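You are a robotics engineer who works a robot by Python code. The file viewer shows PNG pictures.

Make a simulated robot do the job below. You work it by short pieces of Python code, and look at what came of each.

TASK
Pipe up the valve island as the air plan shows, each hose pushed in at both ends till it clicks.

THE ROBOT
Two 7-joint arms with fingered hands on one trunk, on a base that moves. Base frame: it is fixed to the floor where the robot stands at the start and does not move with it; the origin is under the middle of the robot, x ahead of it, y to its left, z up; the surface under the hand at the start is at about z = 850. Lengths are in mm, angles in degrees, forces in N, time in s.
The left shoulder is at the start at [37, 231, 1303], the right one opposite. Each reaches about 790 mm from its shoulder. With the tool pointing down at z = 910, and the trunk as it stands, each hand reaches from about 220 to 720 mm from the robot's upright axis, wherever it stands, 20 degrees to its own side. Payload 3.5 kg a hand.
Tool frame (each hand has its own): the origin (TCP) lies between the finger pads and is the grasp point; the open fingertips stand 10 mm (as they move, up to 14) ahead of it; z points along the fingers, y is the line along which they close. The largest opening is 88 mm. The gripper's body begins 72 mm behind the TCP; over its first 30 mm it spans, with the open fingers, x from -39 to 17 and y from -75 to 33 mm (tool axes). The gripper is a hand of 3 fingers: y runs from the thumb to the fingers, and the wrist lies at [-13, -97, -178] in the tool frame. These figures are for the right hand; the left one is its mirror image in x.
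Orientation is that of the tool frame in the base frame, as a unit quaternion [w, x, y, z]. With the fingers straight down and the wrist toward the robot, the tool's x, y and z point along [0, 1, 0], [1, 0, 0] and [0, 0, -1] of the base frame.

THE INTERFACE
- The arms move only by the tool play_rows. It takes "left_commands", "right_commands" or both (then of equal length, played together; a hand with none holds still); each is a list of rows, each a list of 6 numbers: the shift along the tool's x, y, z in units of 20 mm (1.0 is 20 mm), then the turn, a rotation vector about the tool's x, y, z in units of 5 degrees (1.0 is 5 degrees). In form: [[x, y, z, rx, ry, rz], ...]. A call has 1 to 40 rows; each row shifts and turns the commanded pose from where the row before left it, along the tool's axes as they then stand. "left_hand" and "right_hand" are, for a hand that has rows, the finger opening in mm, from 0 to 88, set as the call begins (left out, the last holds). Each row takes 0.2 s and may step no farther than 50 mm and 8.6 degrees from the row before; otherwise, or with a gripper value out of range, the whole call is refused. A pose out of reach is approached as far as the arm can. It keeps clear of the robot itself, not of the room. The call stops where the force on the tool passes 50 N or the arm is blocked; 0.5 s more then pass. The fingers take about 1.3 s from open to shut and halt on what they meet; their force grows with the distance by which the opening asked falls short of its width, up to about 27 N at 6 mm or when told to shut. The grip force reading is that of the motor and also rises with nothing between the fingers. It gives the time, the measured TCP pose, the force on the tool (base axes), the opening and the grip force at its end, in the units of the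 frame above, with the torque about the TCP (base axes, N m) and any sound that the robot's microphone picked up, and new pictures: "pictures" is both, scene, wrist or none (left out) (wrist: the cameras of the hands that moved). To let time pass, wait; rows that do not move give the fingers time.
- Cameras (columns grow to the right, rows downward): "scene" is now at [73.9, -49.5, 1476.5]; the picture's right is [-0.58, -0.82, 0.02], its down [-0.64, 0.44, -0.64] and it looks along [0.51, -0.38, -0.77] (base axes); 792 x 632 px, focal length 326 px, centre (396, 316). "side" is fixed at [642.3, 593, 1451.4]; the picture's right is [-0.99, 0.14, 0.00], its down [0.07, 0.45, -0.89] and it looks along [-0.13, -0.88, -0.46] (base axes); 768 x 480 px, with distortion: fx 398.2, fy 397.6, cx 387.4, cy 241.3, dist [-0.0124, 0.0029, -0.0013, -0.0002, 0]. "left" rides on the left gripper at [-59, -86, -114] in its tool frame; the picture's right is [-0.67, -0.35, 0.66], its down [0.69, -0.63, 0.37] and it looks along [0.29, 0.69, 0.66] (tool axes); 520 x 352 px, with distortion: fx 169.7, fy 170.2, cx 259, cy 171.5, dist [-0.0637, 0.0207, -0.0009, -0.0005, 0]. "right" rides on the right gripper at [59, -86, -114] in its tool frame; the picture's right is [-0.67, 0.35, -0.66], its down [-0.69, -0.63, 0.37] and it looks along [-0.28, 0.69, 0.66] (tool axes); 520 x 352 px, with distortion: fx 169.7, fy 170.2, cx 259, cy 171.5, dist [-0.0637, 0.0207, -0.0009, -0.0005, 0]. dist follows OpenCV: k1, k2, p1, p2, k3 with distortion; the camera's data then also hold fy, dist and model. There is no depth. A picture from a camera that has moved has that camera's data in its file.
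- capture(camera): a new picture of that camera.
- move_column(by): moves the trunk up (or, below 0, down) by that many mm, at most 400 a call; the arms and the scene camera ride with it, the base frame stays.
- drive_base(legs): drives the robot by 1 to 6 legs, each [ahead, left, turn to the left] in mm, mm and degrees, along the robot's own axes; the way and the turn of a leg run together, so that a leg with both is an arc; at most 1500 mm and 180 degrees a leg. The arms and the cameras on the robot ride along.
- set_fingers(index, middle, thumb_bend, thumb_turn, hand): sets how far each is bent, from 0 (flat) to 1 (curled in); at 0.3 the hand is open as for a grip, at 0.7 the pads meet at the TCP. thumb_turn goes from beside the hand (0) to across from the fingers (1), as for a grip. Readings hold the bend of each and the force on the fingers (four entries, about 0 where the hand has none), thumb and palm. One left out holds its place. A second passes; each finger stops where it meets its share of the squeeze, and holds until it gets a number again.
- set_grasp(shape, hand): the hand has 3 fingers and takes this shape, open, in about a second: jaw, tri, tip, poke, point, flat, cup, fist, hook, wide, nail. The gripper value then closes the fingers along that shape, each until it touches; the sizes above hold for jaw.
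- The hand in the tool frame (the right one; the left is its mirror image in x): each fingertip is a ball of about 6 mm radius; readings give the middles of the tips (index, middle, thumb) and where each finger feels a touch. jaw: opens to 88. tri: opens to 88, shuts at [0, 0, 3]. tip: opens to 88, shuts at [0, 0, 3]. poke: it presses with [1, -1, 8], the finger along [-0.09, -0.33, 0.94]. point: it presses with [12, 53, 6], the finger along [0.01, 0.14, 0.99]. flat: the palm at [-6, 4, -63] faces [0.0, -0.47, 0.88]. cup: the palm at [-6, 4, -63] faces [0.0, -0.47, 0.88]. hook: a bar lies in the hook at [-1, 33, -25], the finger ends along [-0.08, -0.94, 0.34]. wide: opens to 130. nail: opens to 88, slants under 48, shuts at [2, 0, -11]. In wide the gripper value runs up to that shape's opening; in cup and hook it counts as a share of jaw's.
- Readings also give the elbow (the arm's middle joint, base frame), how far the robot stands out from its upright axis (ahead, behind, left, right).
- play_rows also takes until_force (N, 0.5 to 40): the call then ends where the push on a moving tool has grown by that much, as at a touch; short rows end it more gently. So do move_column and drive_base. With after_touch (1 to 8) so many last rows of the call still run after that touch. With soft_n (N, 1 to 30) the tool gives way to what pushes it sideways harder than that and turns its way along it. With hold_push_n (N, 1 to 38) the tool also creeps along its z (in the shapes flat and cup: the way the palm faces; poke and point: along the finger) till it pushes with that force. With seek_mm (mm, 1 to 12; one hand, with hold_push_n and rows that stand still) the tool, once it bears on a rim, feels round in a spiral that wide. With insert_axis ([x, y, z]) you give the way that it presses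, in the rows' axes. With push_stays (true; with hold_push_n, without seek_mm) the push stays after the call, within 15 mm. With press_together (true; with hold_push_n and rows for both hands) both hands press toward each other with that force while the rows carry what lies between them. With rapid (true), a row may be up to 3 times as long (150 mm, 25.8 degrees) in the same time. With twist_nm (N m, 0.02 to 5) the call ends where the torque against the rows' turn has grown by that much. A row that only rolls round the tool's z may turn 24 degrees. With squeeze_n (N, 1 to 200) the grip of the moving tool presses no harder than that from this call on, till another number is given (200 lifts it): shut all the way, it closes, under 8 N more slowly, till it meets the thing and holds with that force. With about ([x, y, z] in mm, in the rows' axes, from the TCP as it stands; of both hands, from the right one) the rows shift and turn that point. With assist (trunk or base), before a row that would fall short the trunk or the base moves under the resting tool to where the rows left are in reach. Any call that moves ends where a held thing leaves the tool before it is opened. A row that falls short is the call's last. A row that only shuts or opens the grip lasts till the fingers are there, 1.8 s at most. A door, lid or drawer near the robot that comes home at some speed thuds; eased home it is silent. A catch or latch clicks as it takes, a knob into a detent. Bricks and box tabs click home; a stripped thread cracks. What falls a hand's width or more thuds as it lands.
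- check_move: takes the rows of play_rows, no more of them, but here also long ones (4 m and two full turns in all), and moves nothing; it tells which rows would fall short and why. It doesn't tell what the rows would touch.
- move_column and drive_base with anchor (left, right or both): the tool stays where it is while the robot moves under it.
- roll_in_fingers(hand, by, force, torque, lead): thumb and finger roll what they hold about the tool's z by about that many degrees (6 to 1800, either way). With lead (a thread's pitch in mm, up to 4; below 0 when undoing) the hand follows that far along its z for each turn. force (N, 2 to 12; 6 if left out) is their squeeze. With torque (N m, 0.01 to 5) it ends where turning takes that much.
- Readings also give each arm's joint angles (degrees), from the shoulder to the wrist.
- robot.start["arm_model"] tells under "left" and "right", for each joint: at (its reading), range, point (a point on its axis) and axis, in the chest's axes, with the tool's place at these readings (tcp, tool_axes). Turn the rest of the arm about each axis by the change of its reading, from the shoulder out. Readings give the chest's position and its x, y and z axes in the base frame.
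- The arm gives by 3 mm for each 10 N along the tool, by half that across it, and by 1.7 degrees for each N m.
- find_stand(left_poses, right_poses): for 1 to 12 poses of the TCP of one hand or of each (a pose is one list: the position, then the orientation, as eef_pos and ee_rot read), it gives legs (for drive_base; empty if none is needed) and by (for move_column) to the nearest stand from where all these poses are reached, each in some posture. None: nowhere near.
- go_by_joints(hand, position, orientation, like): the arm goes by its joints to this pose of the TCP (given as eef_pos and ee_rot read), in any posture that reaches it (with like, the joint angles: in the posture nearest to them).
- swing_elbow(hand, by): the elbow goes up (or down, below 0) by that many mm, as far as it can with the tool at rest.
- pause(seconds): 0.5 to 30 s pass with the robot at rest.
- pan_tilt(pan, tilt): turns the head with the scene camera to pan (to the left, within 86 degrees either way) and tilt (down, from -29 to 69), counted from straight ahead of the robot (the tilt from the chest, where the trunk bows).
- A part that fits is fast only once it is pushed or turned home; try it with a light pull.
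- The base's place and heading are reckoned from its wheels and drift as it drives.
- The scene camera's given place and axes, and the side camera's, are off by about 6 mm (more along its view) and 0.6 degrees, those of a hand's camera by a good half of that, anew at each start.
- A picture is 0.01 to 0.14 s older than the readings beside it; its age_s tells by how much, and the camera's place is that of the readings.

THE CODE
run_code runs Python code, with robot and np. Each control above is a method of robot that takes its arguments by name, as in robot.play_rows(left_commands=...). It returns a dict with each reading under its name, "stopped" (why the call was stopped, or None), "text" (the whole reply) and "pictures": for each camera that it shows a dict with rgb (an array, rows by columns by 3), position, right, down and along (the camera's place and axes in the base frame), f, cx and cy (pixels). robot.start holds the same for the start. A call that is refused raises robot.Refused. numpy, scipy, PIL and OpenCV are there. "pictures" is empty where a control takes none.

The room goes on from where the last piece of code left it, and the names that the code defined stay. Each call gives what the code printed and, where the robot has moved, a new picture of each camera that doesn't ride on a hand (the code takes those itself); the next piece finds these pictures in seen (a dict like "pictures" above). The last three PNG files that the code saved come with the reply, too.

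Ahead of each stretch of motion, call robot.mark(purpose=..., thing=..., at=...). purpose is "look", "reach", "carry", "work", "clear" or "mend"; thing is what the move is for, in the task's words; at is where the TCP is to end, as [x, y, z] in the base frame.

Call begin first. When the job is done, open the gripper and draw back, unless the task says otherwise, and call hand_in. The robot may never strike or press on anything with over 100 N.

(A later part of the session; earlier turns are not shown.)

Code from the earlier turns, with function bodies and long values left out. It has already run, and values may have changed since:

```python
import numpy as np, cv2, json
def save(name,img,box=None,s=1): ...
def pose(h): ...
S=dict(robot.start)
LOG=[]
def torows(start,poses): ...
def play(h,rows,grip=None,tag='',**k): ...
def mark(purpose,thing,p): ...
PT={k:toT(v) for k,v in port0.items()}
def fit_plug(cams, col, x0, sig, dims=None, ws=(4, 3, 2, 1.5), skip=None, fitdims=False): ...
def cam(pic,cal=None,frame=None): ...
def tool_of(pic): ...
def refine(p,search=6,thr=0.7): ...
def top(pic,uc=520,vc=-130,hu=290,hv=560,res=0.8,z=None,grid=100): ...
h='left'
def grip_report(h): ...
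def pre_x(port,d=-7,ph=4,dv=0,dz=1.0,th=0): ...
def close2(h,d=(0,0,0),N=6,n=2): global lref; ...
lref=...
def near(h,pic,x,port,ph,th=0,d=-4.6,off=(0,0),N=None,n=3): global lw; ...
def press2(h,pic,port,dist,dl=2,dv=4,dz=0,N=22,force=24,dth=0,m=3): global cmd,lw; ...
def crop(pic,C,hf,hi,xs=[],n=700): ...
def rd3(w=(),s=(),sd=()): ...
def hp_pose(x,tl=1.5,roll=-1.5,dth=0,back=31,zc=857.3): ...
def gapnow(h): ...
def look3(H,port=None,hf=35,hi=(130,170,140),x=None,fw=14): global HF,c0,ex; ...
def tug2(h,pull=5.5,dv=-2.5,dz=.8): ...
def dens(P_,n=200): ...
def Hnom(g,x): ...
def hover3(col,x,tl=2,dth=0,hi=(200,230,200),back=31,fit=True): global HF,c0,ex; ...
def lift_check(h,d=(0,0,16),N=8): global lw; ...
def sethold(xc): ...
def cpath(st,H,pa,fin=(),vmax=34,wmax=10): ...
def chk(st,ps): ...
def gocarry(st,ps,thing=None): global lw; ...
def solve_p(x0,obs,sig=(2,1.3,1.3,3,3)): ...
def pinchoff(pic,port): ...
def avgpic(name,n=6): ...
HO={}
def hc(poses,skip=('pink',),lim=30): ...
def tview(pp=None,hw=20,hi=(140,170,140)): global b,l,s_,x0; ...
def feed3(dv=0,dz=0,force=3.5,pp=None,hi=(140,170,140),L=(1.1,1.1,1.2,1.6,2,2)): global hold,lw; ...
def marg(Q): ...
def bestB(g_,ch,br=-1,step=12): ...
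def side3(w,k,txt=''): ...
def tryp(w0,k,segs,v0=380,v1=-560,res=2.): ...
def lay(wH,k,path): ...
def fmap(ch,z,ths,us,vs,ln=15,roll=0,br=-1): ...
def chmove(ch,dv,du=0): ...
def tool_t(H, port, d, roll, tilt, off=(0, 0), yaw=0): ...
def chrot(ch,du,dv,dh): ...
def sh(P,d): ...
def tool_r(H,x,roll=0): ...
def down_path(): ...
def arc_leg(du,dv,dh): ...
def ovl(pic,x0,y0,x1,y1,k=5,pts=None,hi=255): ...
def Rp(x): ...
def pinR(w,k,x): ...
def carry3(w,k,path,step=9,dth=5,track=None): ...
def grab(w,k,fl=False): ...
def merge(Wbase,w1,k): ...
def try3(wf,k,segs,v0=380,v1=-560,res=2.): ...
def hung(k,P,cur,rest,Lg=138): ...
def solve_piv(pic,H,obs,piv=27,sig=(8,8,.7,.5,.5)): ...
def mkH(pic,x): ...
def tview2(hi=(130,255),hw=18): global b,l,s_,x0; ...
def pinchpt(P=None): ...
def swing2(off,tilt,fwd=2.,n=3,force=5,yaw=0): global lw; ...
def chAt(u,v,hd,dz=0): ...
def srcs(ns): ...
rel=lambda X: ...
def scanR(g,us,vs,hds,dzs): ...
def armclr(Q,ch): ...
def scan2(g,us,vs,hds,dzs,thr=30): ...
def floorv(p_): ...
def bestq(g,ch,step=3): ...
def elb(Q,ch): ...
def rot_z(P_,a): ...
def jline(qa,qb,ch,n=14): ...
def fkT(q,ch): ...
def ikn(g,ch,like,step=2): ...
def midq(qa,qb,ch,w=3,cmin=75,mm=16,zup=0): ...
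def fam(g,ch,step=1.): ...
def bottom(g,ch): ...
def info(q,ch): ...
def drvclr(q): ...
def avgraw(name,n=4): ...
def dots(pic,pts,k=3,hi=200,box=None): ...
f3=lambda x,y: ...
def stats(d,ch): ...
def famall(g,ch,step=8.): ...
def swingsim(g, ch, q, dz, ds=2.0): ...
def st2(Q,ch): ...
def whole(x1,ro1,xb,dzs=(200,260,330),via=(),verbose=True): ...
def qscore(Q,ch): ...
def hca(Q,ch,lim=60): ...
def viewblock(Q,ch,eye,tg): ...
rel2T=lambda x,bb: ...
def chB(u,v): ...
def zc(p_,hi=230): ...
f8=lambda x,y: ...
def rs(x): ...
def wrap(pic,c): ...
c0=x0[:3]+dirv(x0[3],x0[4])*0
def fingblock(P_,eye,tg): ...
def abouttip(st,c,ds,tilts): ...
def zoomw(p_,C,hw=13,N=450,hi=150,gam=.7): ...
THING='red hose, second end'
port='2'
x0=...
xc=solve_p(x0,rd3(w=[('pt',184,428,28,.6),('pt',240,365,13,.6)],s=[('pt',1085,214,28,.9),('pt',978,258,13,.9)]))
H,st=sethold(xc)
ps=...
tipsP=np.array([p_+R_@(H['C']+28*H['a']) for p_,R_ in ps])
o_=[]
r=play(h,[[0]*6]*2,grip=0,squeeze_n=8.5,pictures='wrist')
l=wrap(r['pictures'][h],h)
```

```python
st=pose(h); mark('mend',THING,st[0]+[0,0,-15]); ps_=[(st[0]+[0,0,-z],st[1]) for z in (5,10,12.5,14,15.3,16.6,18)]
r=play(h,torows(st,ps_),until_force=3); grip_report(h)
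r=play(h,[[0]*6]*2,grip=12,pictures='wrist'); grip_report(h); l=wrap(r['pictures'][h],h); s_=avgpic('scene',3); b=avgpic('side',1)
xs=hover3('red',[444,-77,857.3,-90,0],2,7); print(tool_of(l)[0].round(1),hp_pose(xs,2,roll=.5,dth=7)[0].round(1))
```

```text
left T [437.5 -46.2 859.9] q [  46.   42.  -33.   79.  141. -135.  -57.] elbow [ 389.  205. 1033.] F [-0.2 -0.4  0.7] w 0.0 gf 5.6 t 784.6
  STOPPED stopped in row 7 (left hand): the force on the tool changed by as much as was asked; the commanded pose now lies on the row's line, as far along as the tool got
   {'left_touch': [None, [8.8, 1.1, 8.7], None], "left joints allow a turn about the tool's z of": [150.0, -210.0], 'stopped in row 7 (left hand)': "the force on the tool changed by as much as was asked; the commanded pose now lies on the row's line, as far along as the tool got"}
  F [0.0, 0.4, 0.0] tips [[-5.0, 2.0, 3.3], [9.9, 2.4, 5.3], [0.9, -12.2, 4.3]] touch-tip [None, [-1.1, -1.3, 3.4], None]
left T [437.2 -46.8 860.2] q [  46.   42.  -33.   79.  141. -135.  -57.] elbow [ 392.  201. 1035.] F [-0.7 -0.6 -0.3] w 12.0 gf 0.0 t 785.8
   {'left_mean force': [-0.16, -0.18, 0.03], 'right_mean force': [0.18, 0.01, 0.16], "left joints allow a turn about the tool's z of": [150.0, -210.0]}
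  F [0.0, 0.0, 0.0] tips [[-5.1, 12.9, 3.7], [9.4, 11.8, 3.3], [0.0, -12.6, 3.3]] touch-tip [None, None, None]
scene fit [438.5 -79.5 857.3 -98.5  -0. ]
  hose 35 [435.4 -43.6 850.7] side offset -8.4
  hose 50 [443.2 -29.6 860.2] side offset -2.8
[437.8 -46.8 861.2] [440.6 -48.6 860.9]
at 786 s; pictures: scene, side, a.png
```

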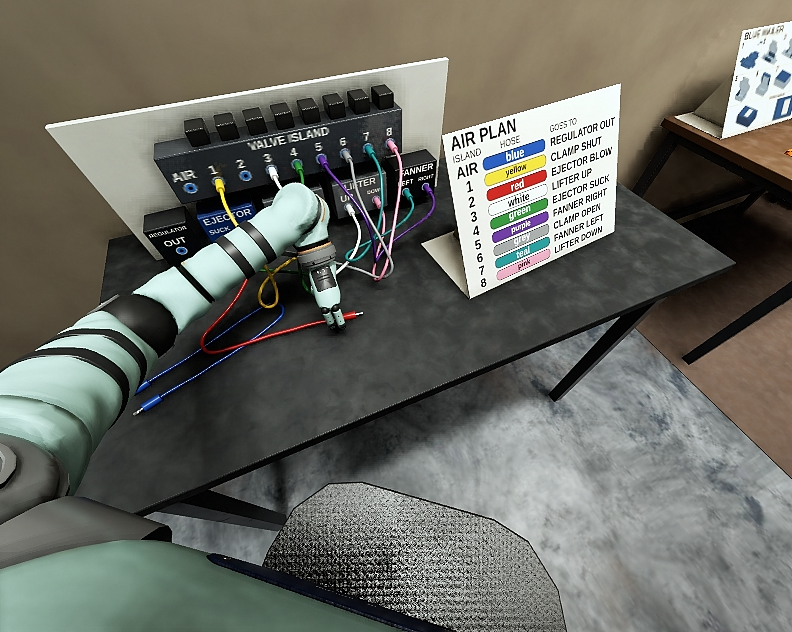

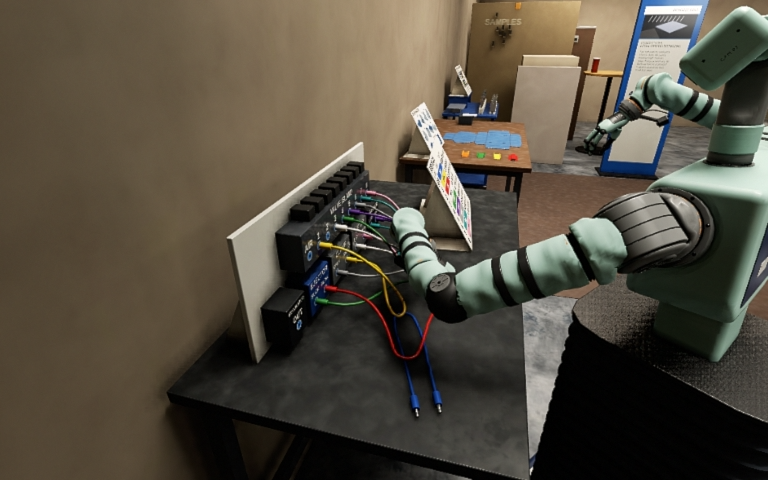

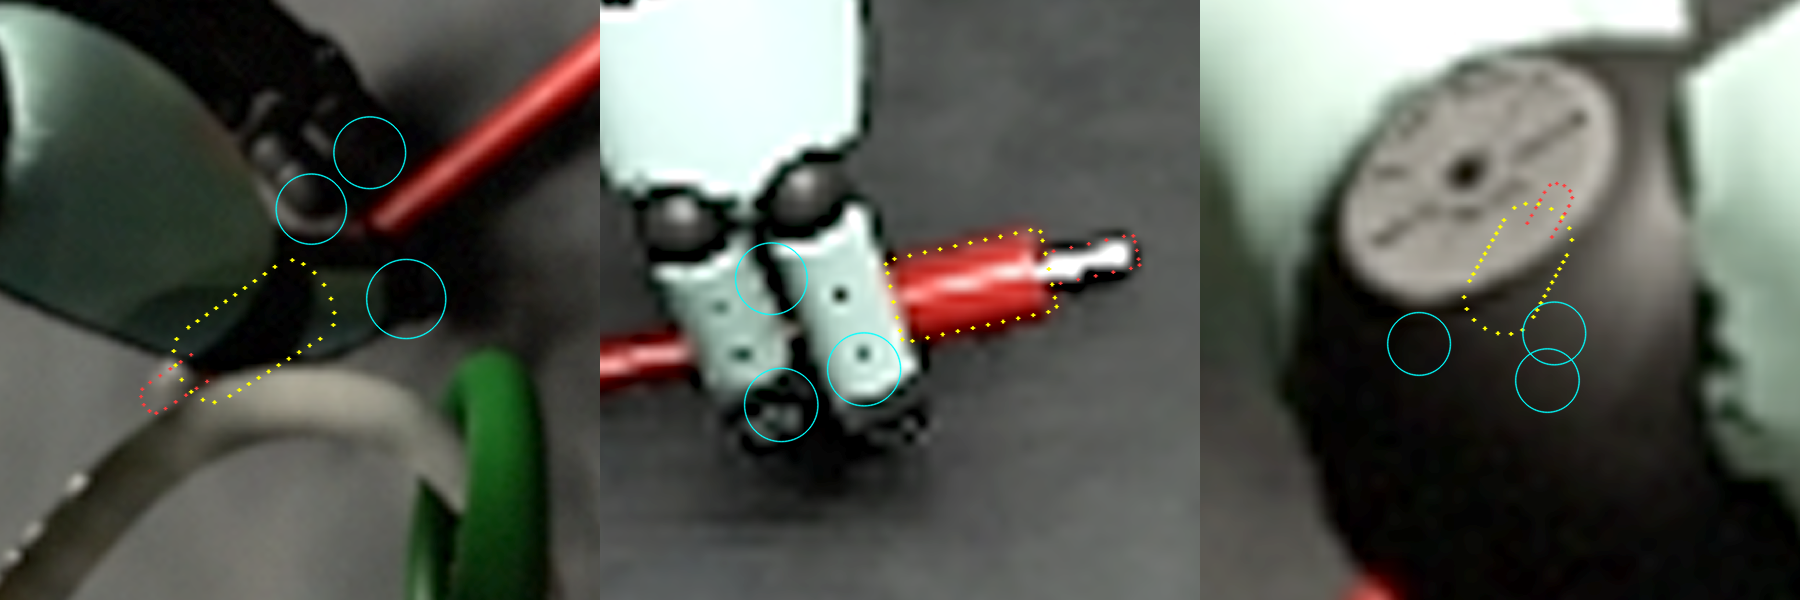

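```python
x2r=np.array([438.2,-79.4,857.3,-96.5,0]); close2(h,np.array([1.3,-1.4,-1.9]),8,n=3); lw=lref; print(gapnow(h),S[h+'_bend'],S[h+'_mean force'])
H=Hnom(pose(h),x2r); mark('carry',THING,PT['2']+[-70,0,0]); okp=lift_check(h,(-5,0,18)); l=lw; s_=avgpic('scene',3); b=avgpic('side',1); x0=look3(H,None,40,(150,200,150),fw=0)
```

```text
left T [439.5 -48.7 862.9] q [  46.   42.  -33.   78.  141. -135.  -57.] elbow [ 388.  199. 1031.] F [1.5 0.3 5.3] w 0.1 gf 7.7 t 787.1
   {'left_mean force': [0.62, 0.28, 4.75], 'left_touch': [None, None, [-3.1, -14.3, 10.8]], 'right_mean force': [0.18, 0.12, -0.2], "left joints allow a turn about the tool's z of": [150.0, -210.0]}
  F [0.1, 0.0, 5.1] tips [[-5.1, 6.0, 4.4], [9.7, 4.0, 4.2], [0.2, -10.8, 3.3]] touch-tip [None, None, [-3.3, -3.5, 7.5]]
15.940000000000001 [0.68, 0.7, 0.7, 1.0] [0.62, 0.28, 4.75]
left T [434.2 -48.5 878.8] q [  47.   44.  -34.   82.  143. -134.  -54.] elbow [ 398.  204. 1042.] F [-0.5  0.9 -0.7] w 0.1 gf 8.5 t 788.1
   {"left joints allow a turn about the tool's z of": [160.0, -210.0]}
  F [0.0, 0.1, 0.0] tips [[-4.5, 6.7, 4.6], [9.8, 5.2, 4.1], [-0.3, -8.8, 3.9]] touch-tip [None, None, None]
  gap 14.9
nominal [440.  -79.5 873.8 -83.7   1. ] tip
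at 788 s; pictures: scene, side, a.png
```

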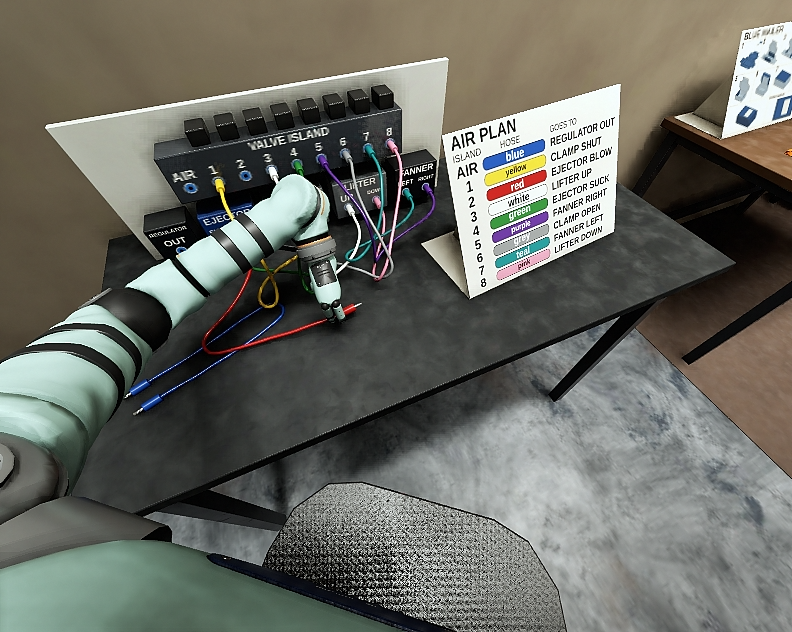

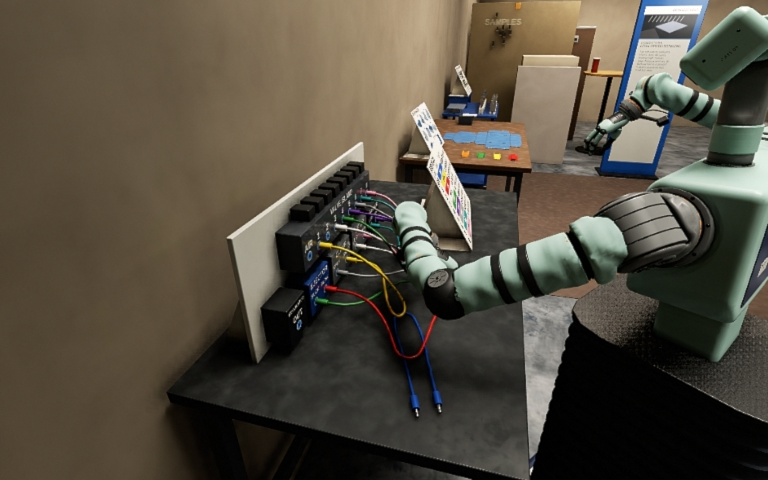

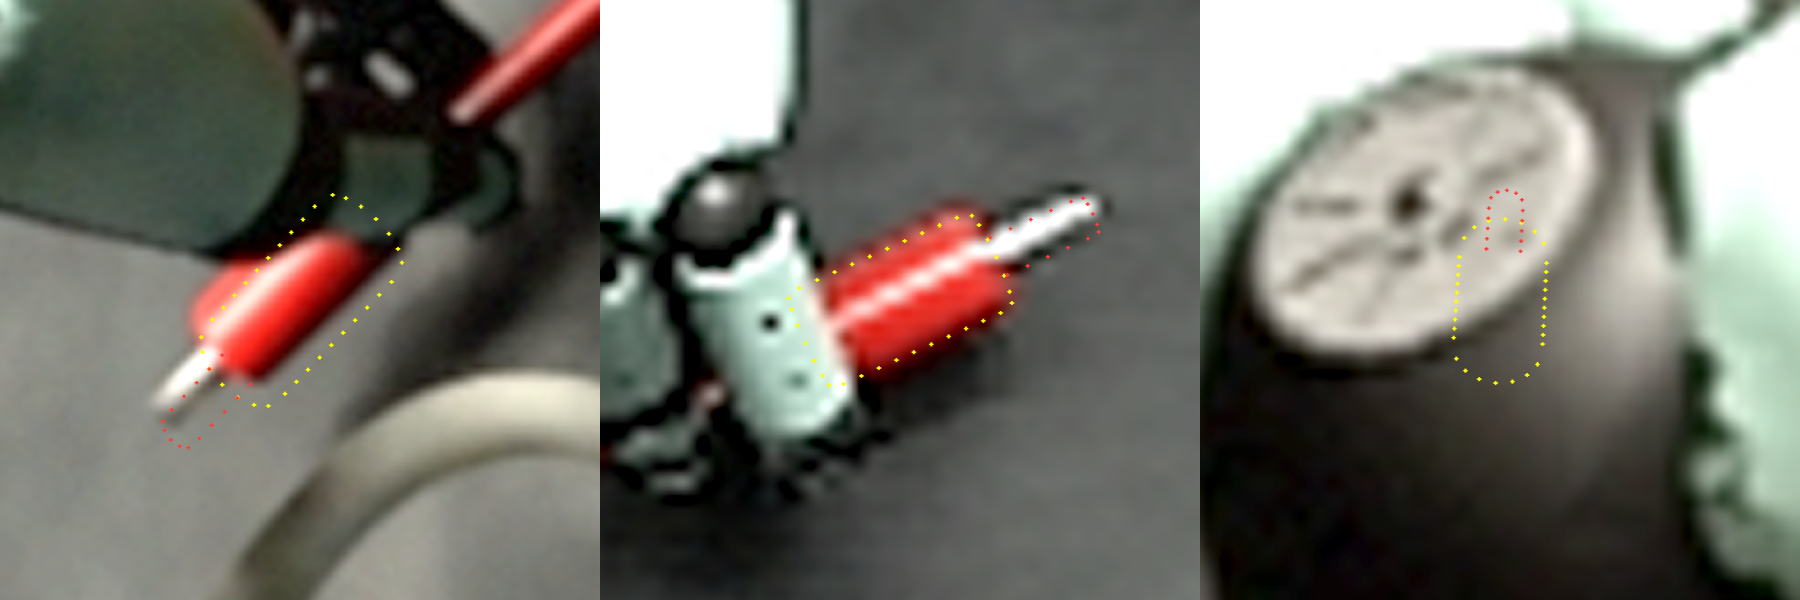

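```python
xc=solve_p(x0,rd3(w=[('pt',160,410,28,.6),('pt',216,352,13,.6)],s=[('pt',1097,203,28,.9),('pt',990,252,13,.9)]),sig=(2.5,2,2,3,3)); H,st=sethold(xc)
ps,ok=cpath(st,H,[(415,-62,925,-65,2),(455,-12,1015,-25,4),(580,14,1040,-2,4),pre_x('2',d=-15,ph=4,dz=-3)],fin=[pre_x('2',d=10,ph=4)],vmax=30,wmax=8)
if ok:
    gocarry(st,ps); l=avgpic('left',3); s_=avgpic('scene',3); b=avgpic('side',3); print(list(l['obs']),list(s_['obs'])); x0=look3(H,port,32,(150,190,150))
```

```text
x [438.8 -79.7 877.1 -85.7   1.3] d [-1.2 -0.2  3.2 -2.   0.3] res [-1.1  1.3  0.9 -0.5 -0.5  1.2  0.2  0.3] tip [-267.2 -126.4 -150.3]
hold [31.8 -4.5  1.8] [ 1.  -0.1  0. ]
17 err 0.000 arm 70(row 17) hand 23 self 227 limit 21 q4min 62 q6min 97 dq 9 end [54, 59, -13, 62, 118, -104, -23] lean 4.8
  clear (42, 'table', 6) wrist 82.3 
left T [ 632.5   14.6 1022.3] q [  48.   62.  -13.   73.  119. -100.  -18.] elbow [ 415.  276. 1114.] F [-0.4  0.5 -0.5] w 0.1 gf 8.1 t 792.6
   {"left joints allow a turn about the tool's z of": [60.0, -140.0]}
  F [0.0, 0.0, 0.0] tips [[-4.5, 6.7, 4.6], [9.8, 5.2, 4.1], [1.5, -9.0, 4.2]] touch-tip [None, None, None]
  gap 15.1 None
['2'] ['AIR', '2', 'OUT']
nominal [ 664.8   17.5 1023.5   -0.1    4.2] tip [-15.4  -1.4  -2.5]
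at 793 s; pictures: scene, side, a.png
```

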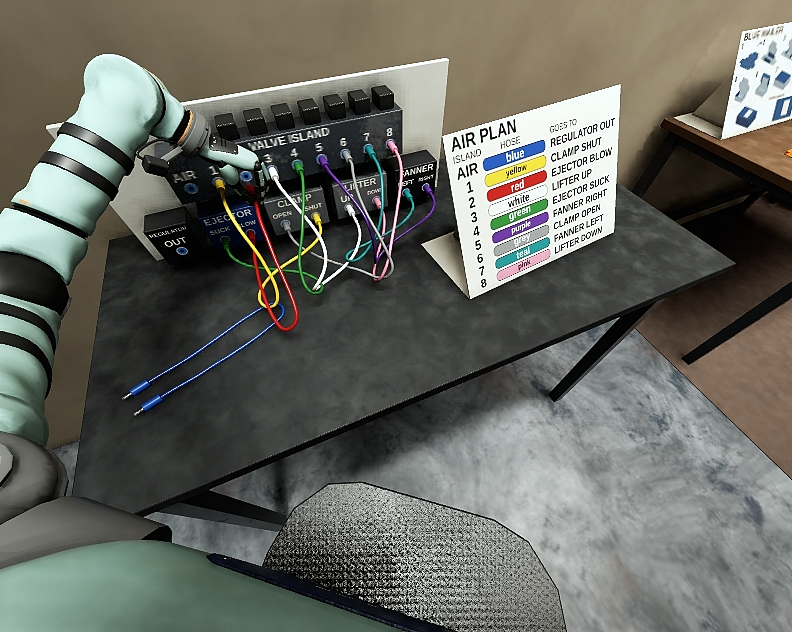

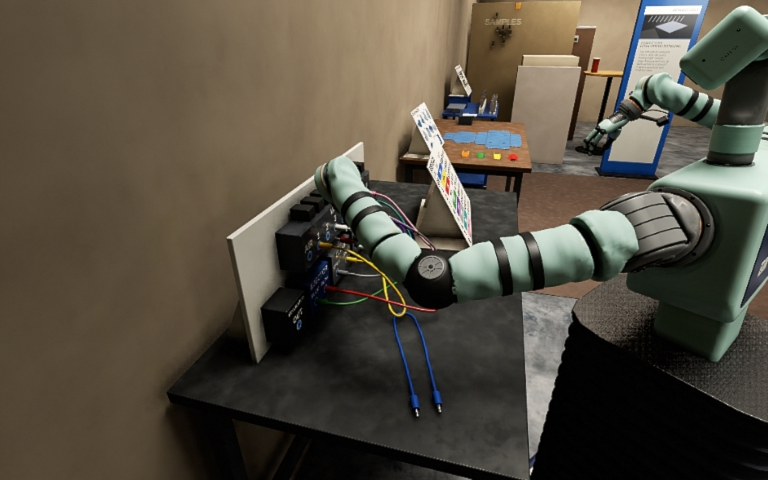

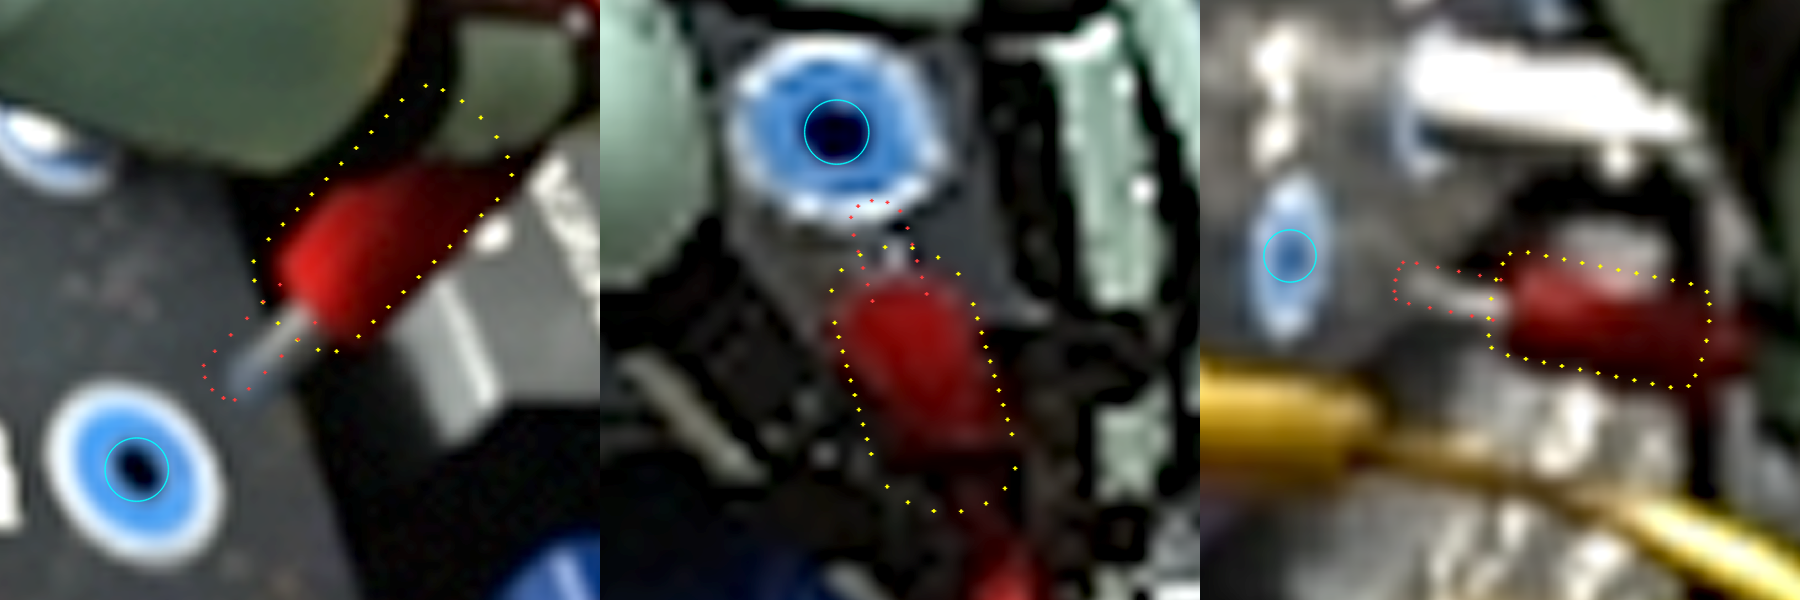

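```python
xp_=solve_p(x0,rd3(w=[('pt',233,391,28,.5),('pt',307,314,13,.5)],s=[('ln',906,335,.7),('ln',893,255,.8)],sd=[('pt',1410,288,28,1.),('pt',1511,305,13,.8),('ln',1650,332,1.)]))
mark('work',THING,pose(h)[0]+[30,0,0]); H=near(h,l,xp_,port,3.5,1,d=-4); tview(['2'],hi=(140,190,140))
```

```text
x [ 665.4   18.2 1023.3   -0.2    2.1] d [ 0.7  0.7 -0.2 -0.1 -2.1] res [-0.5 -1.   0.5 -2.2  0.4  1.7 -1.9  0.4 -1.7  0.4 -0. ] tip [-14.7  -0.7  -3.7]
  clear (39, 'island', 3) wrist 82.4 
left T [ 642.3   14.1 1024.5] q [  49.   61.  -13.   71.  116. -100.  -19.] elbow [ 416.  271. 1117.] F [ 0.2 -0.1  0.5] w 0.1 gf 7.7 t 793.5
   {"left joints allow a turn about the tool's z of": [50.0, -130.0]}
  F [0.0, 0.0, 0.0] tips [[-4.5, 6.7, 4.6], [9.8, 5.2, 4.1], [1.5, -9.0, 4.2]] touch-tip [None, None, None]
model tip [-4.5 -0.2  0.1] [1.2 3.2]
at 794 s; pictures: scene, side, b.png
```

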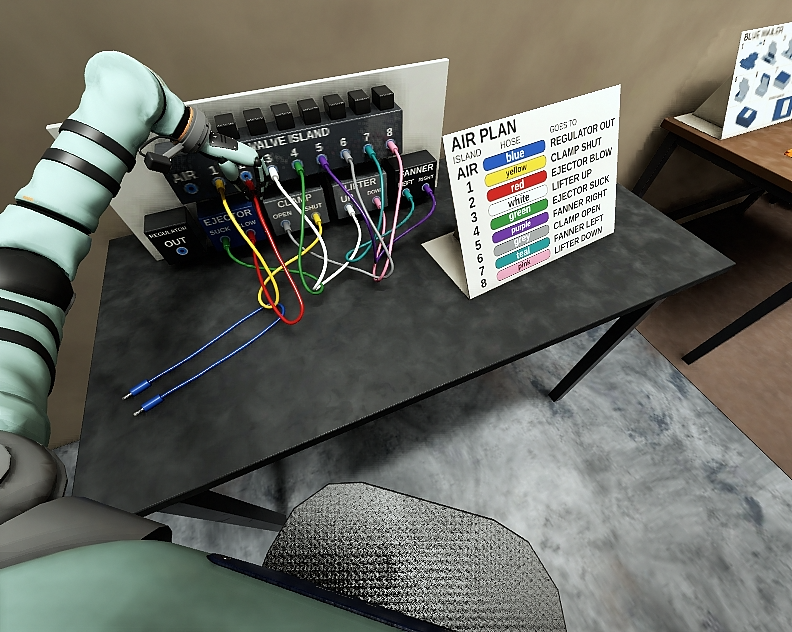

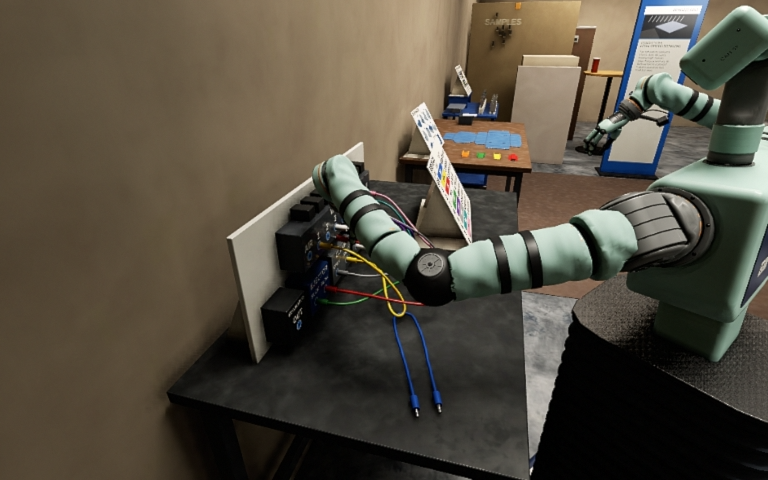

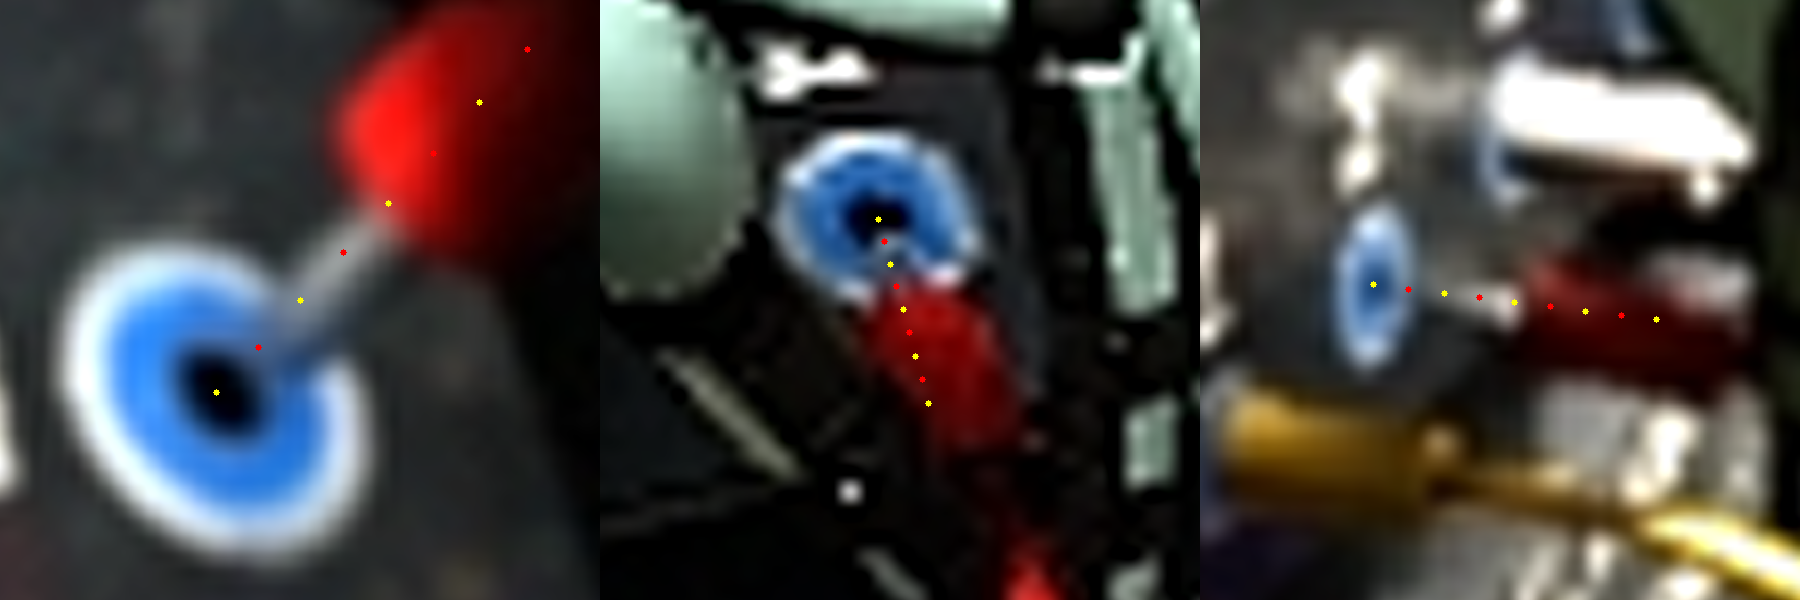

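```python
feed3(0.6,0.7,pp=['2'],hi=(140,190,140),L=(1.6,1.4,1.2,1.4,1.8,2,2)); o=pinchoff(l,port)
```

```text
left T [ 652.6   14.5 1025.3] q [  51.   60.  -13.   68.  116. -100.  -21.] elbow [ 422.  261. 1118.] F [-1.1 -0.5  0. ] w 0.1 gf 8.5 t 795.8
  STOPPED stopped in row 8 (left hand): the force on the tool changed by as much as was asked; the commanded pose now lies on the row's line, as far along as the tool got
   {"left joints allow a turn about the tool's z of": [40.0, -140.0], 'stopped in row 8 (left hand)': "the force on the tool changed by as much as was asked; the commanded pose now lies on the row's line, as far along as the tool got"}
  F [0.1, 0.1, 0.0] tips [[-4.5, 6.7, 4.6], [9.8, 5.2, 4.1], [1.5, -9.0, 4.2]] touch-tip [None, None, None]
model tip [ 5.1 -0.6  0.4] [1.1 3.3]
pinch-port [-53.3  -3.9  -6.7] axis in tool [ 1.  -0.   0.1]
at 796 s; pictures: scene, side, b.png
```

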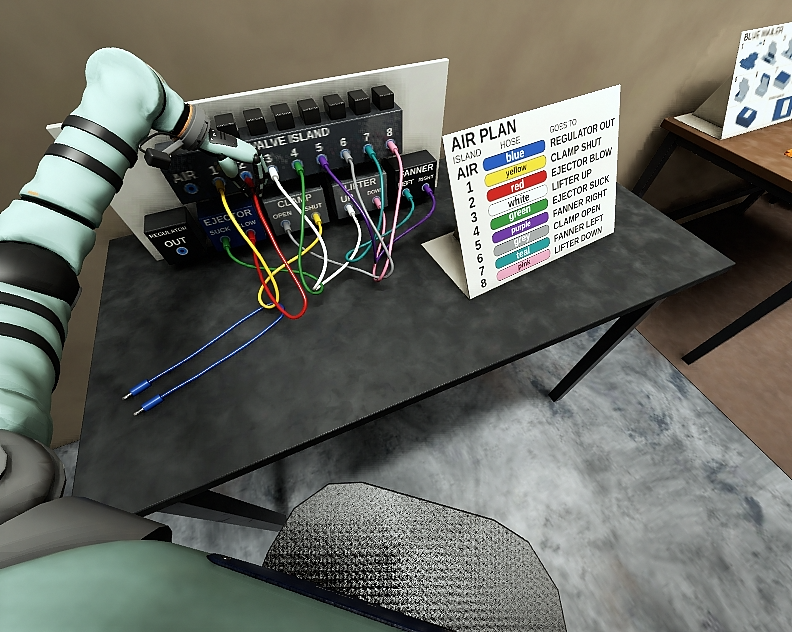

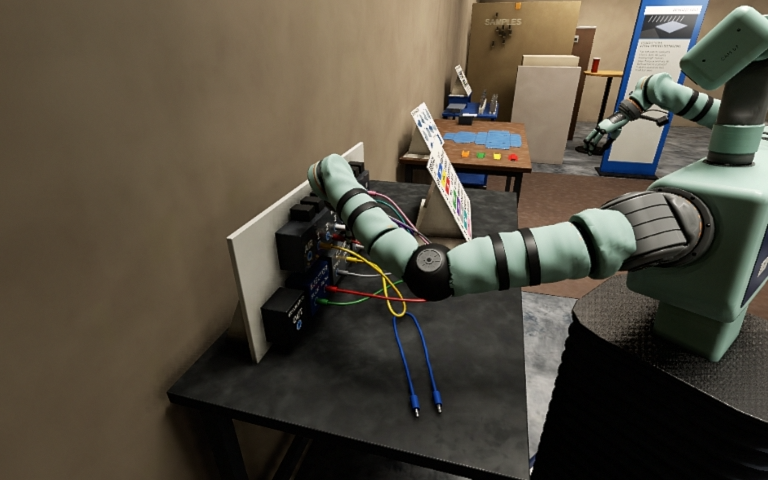

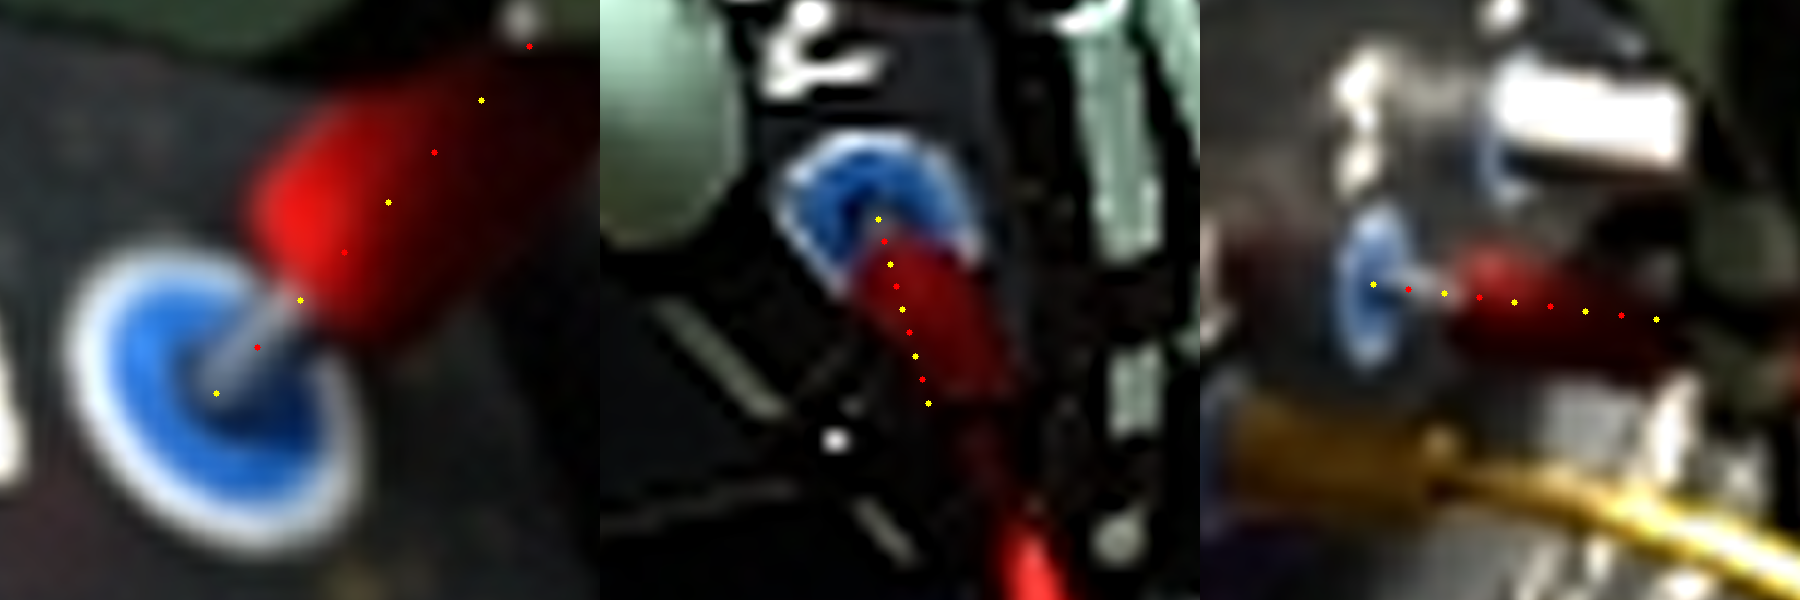

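```python
st,ps=swing2((3.7,4.0),0,fwd=2.0,n=2); r=play(h,torows(st,ps),until_force=6,pictures='wrist'); lw=wrap(r['pictures'][h],h); grip_report(h); l=lw; refine(l); o=pinchoff(l,port)
if abs(o[1])<2.2 and -5<o[2]<0.5:
    hd=press2(h,l,port,19,dl=1.5,dv=1,dz=.3,N=27,force=20,m=2)
tview(['2'],hw=24,hi=(140,190,140))
```

```text
wrist 80.7 {'white': (19, 6), 'yellow': (20, 13)}
left T [ 653.2   18.3 1029.5] q [  51.   61.  -13.   67.  117. -101.  -21.] elbow [ 421.  264. 1119.] F [-3.6 -0.6 -1.3] w 0.1 gf 8.2 t 796.6
   {'left_touch': [None, [13.7, 3.6, 5.5], None], "left joints allow a turn about the tool's z of": [40.0, -140.0]}
  F [0.1, 0.9, 0.1] tips [[-4.8, 5.1, 4.1], [10.1, 6.9, 4.1], [1.5, -9.0, 4.2]] touch-tip [None, [3.6, -3.3, 1.4], None]
pinch-port [-52.5   0.8  -2.4] axis in tool [ 1.  -0.   0.1]
  lean + 1.5 wrist 76.2 (17, 'island', 4)
left T [ 666.1   16.4 1032.5] q [  54.   59.  -14.   61.  115. -101.  -25.] elbow [ 425.  250. 1126.] F [-19.5  -4.   -1.2] w 0.1 gf 27.4 t 798.4
   {'left_touch': [None, [13.5, 2.5, 6.1], None], "left joints allow a turn about the tool's z of": [30.0, -150.0], 'heard': 'snap'}
  F [0.0, 14.3, 0.0] tips [[-4.8, 5.1, 4.1], [11.1, 5.6, 4.6], [-0.3, -8.1, 4.1]] touch-tip [None, [2.4, -3.1, 1.5], None]
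heard snap F [-19.5  -4.   -1.2] M [  5. 112. -90.] moved [12.6 -1.7  2.9]
model tip [18.7  2.   8.5] [0.7 4.8]
at 799 s; pictures: scene, side, b.png
```

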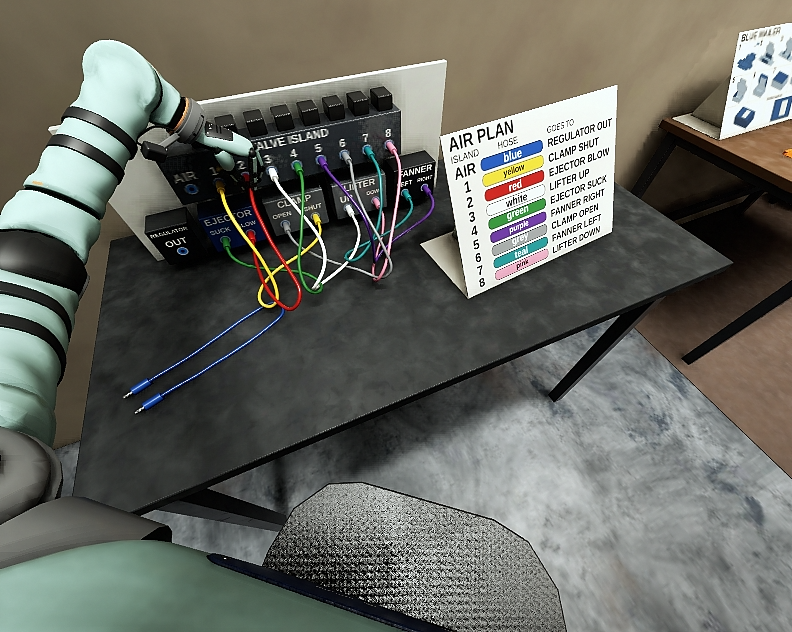

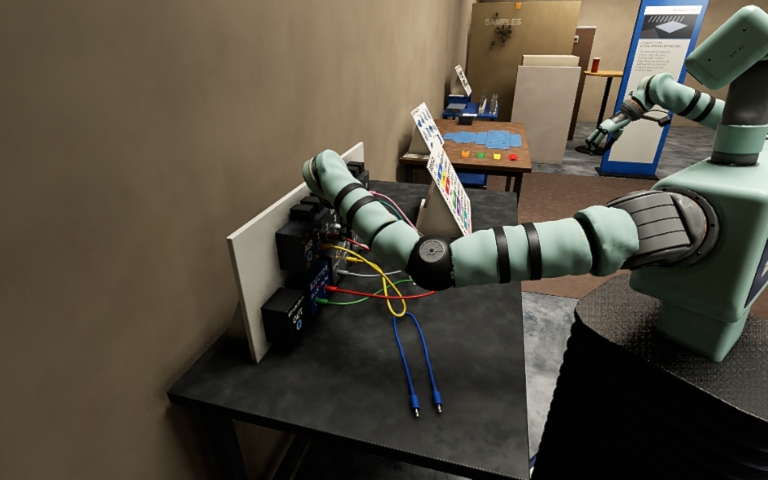

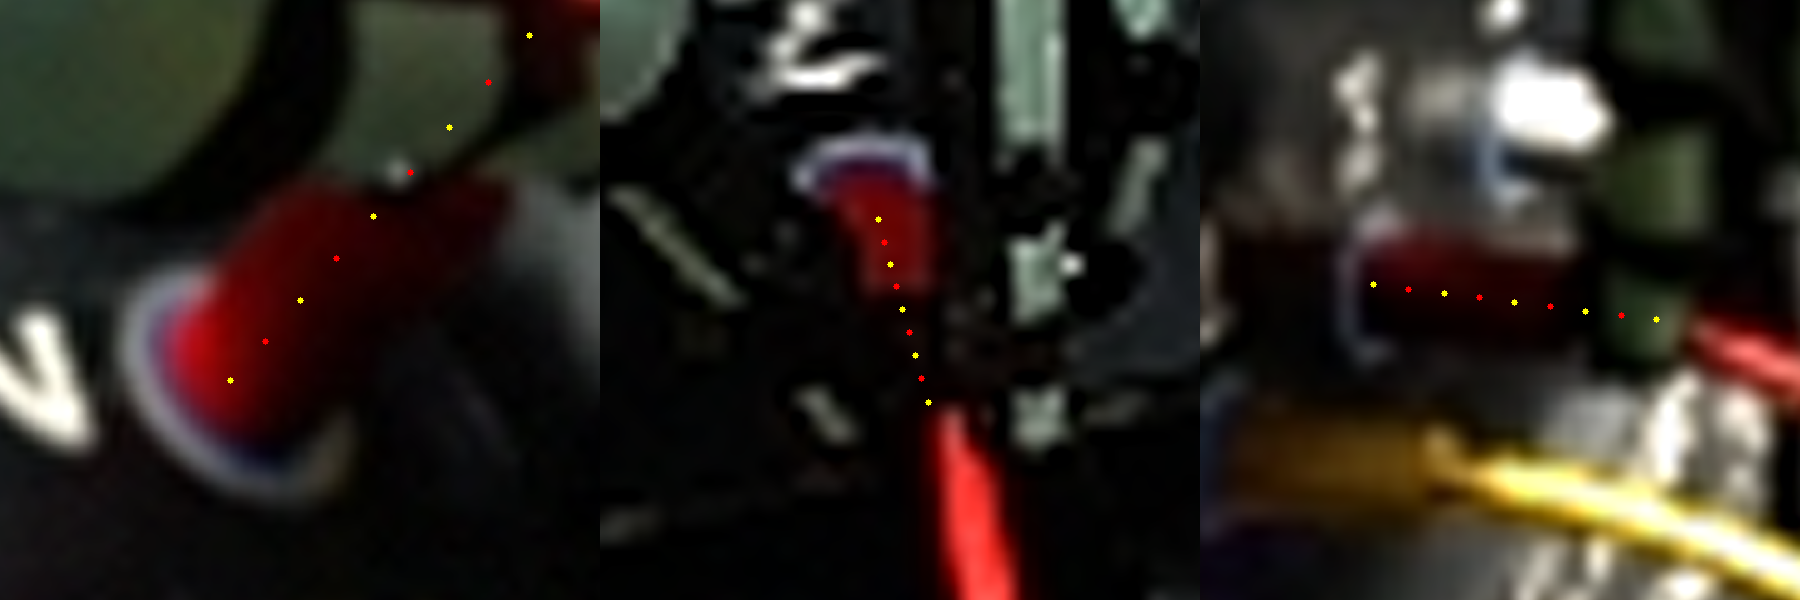

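```python
F=tug2(h,pull=4,dv=-1.5,dz=.3); l=lw; s_=avgpic('scene',3); b=avgpic('side',3)
xb1=np.array(fit_plug([cam(s_),cam(b)],'blue',[437,297,857.3,111,0],(4,4,.05,4,.1))[:5]); xb2=np.array(fit_plug([cam(s_),cam(b)],'blue',[399,277,857.3,110,0],(4,4,.05,4,.1))[:5]); print(xb1.round(1),xb2.round(1))
save('a.png',zoomw(l,PT[port]+[-10,0,0],hw=24,N=500)[0]); save('b.png',top(s_,uc=500,vc=120,hu=270,hv=300,res=.55,z=857,grid=50))
```

```text
left T [ 660.1   17.4 1029.7] q [  51.   61.  -13.   68.  115. -100.  -22.] elbow [ 420.  266. 1121.] F [10.6 -1.1  2.1] w 0.1 gf 27.1 t 799.5
   {'left_mean force': [7.51, -3.96, 2.52], 'right_mean force': [0.0, 0.13, 0.17], "left joints allow a turn about the tool's z of": [50.0, -140.0]}
  pull [ 8.5 -0.5  2.5] None
[435.7 296.6 859.9 111.1   0. ] [398.  276.7 860.5 109.5  -0. ]
at 799 s; pictures: scene, side, a.png, b.png
```

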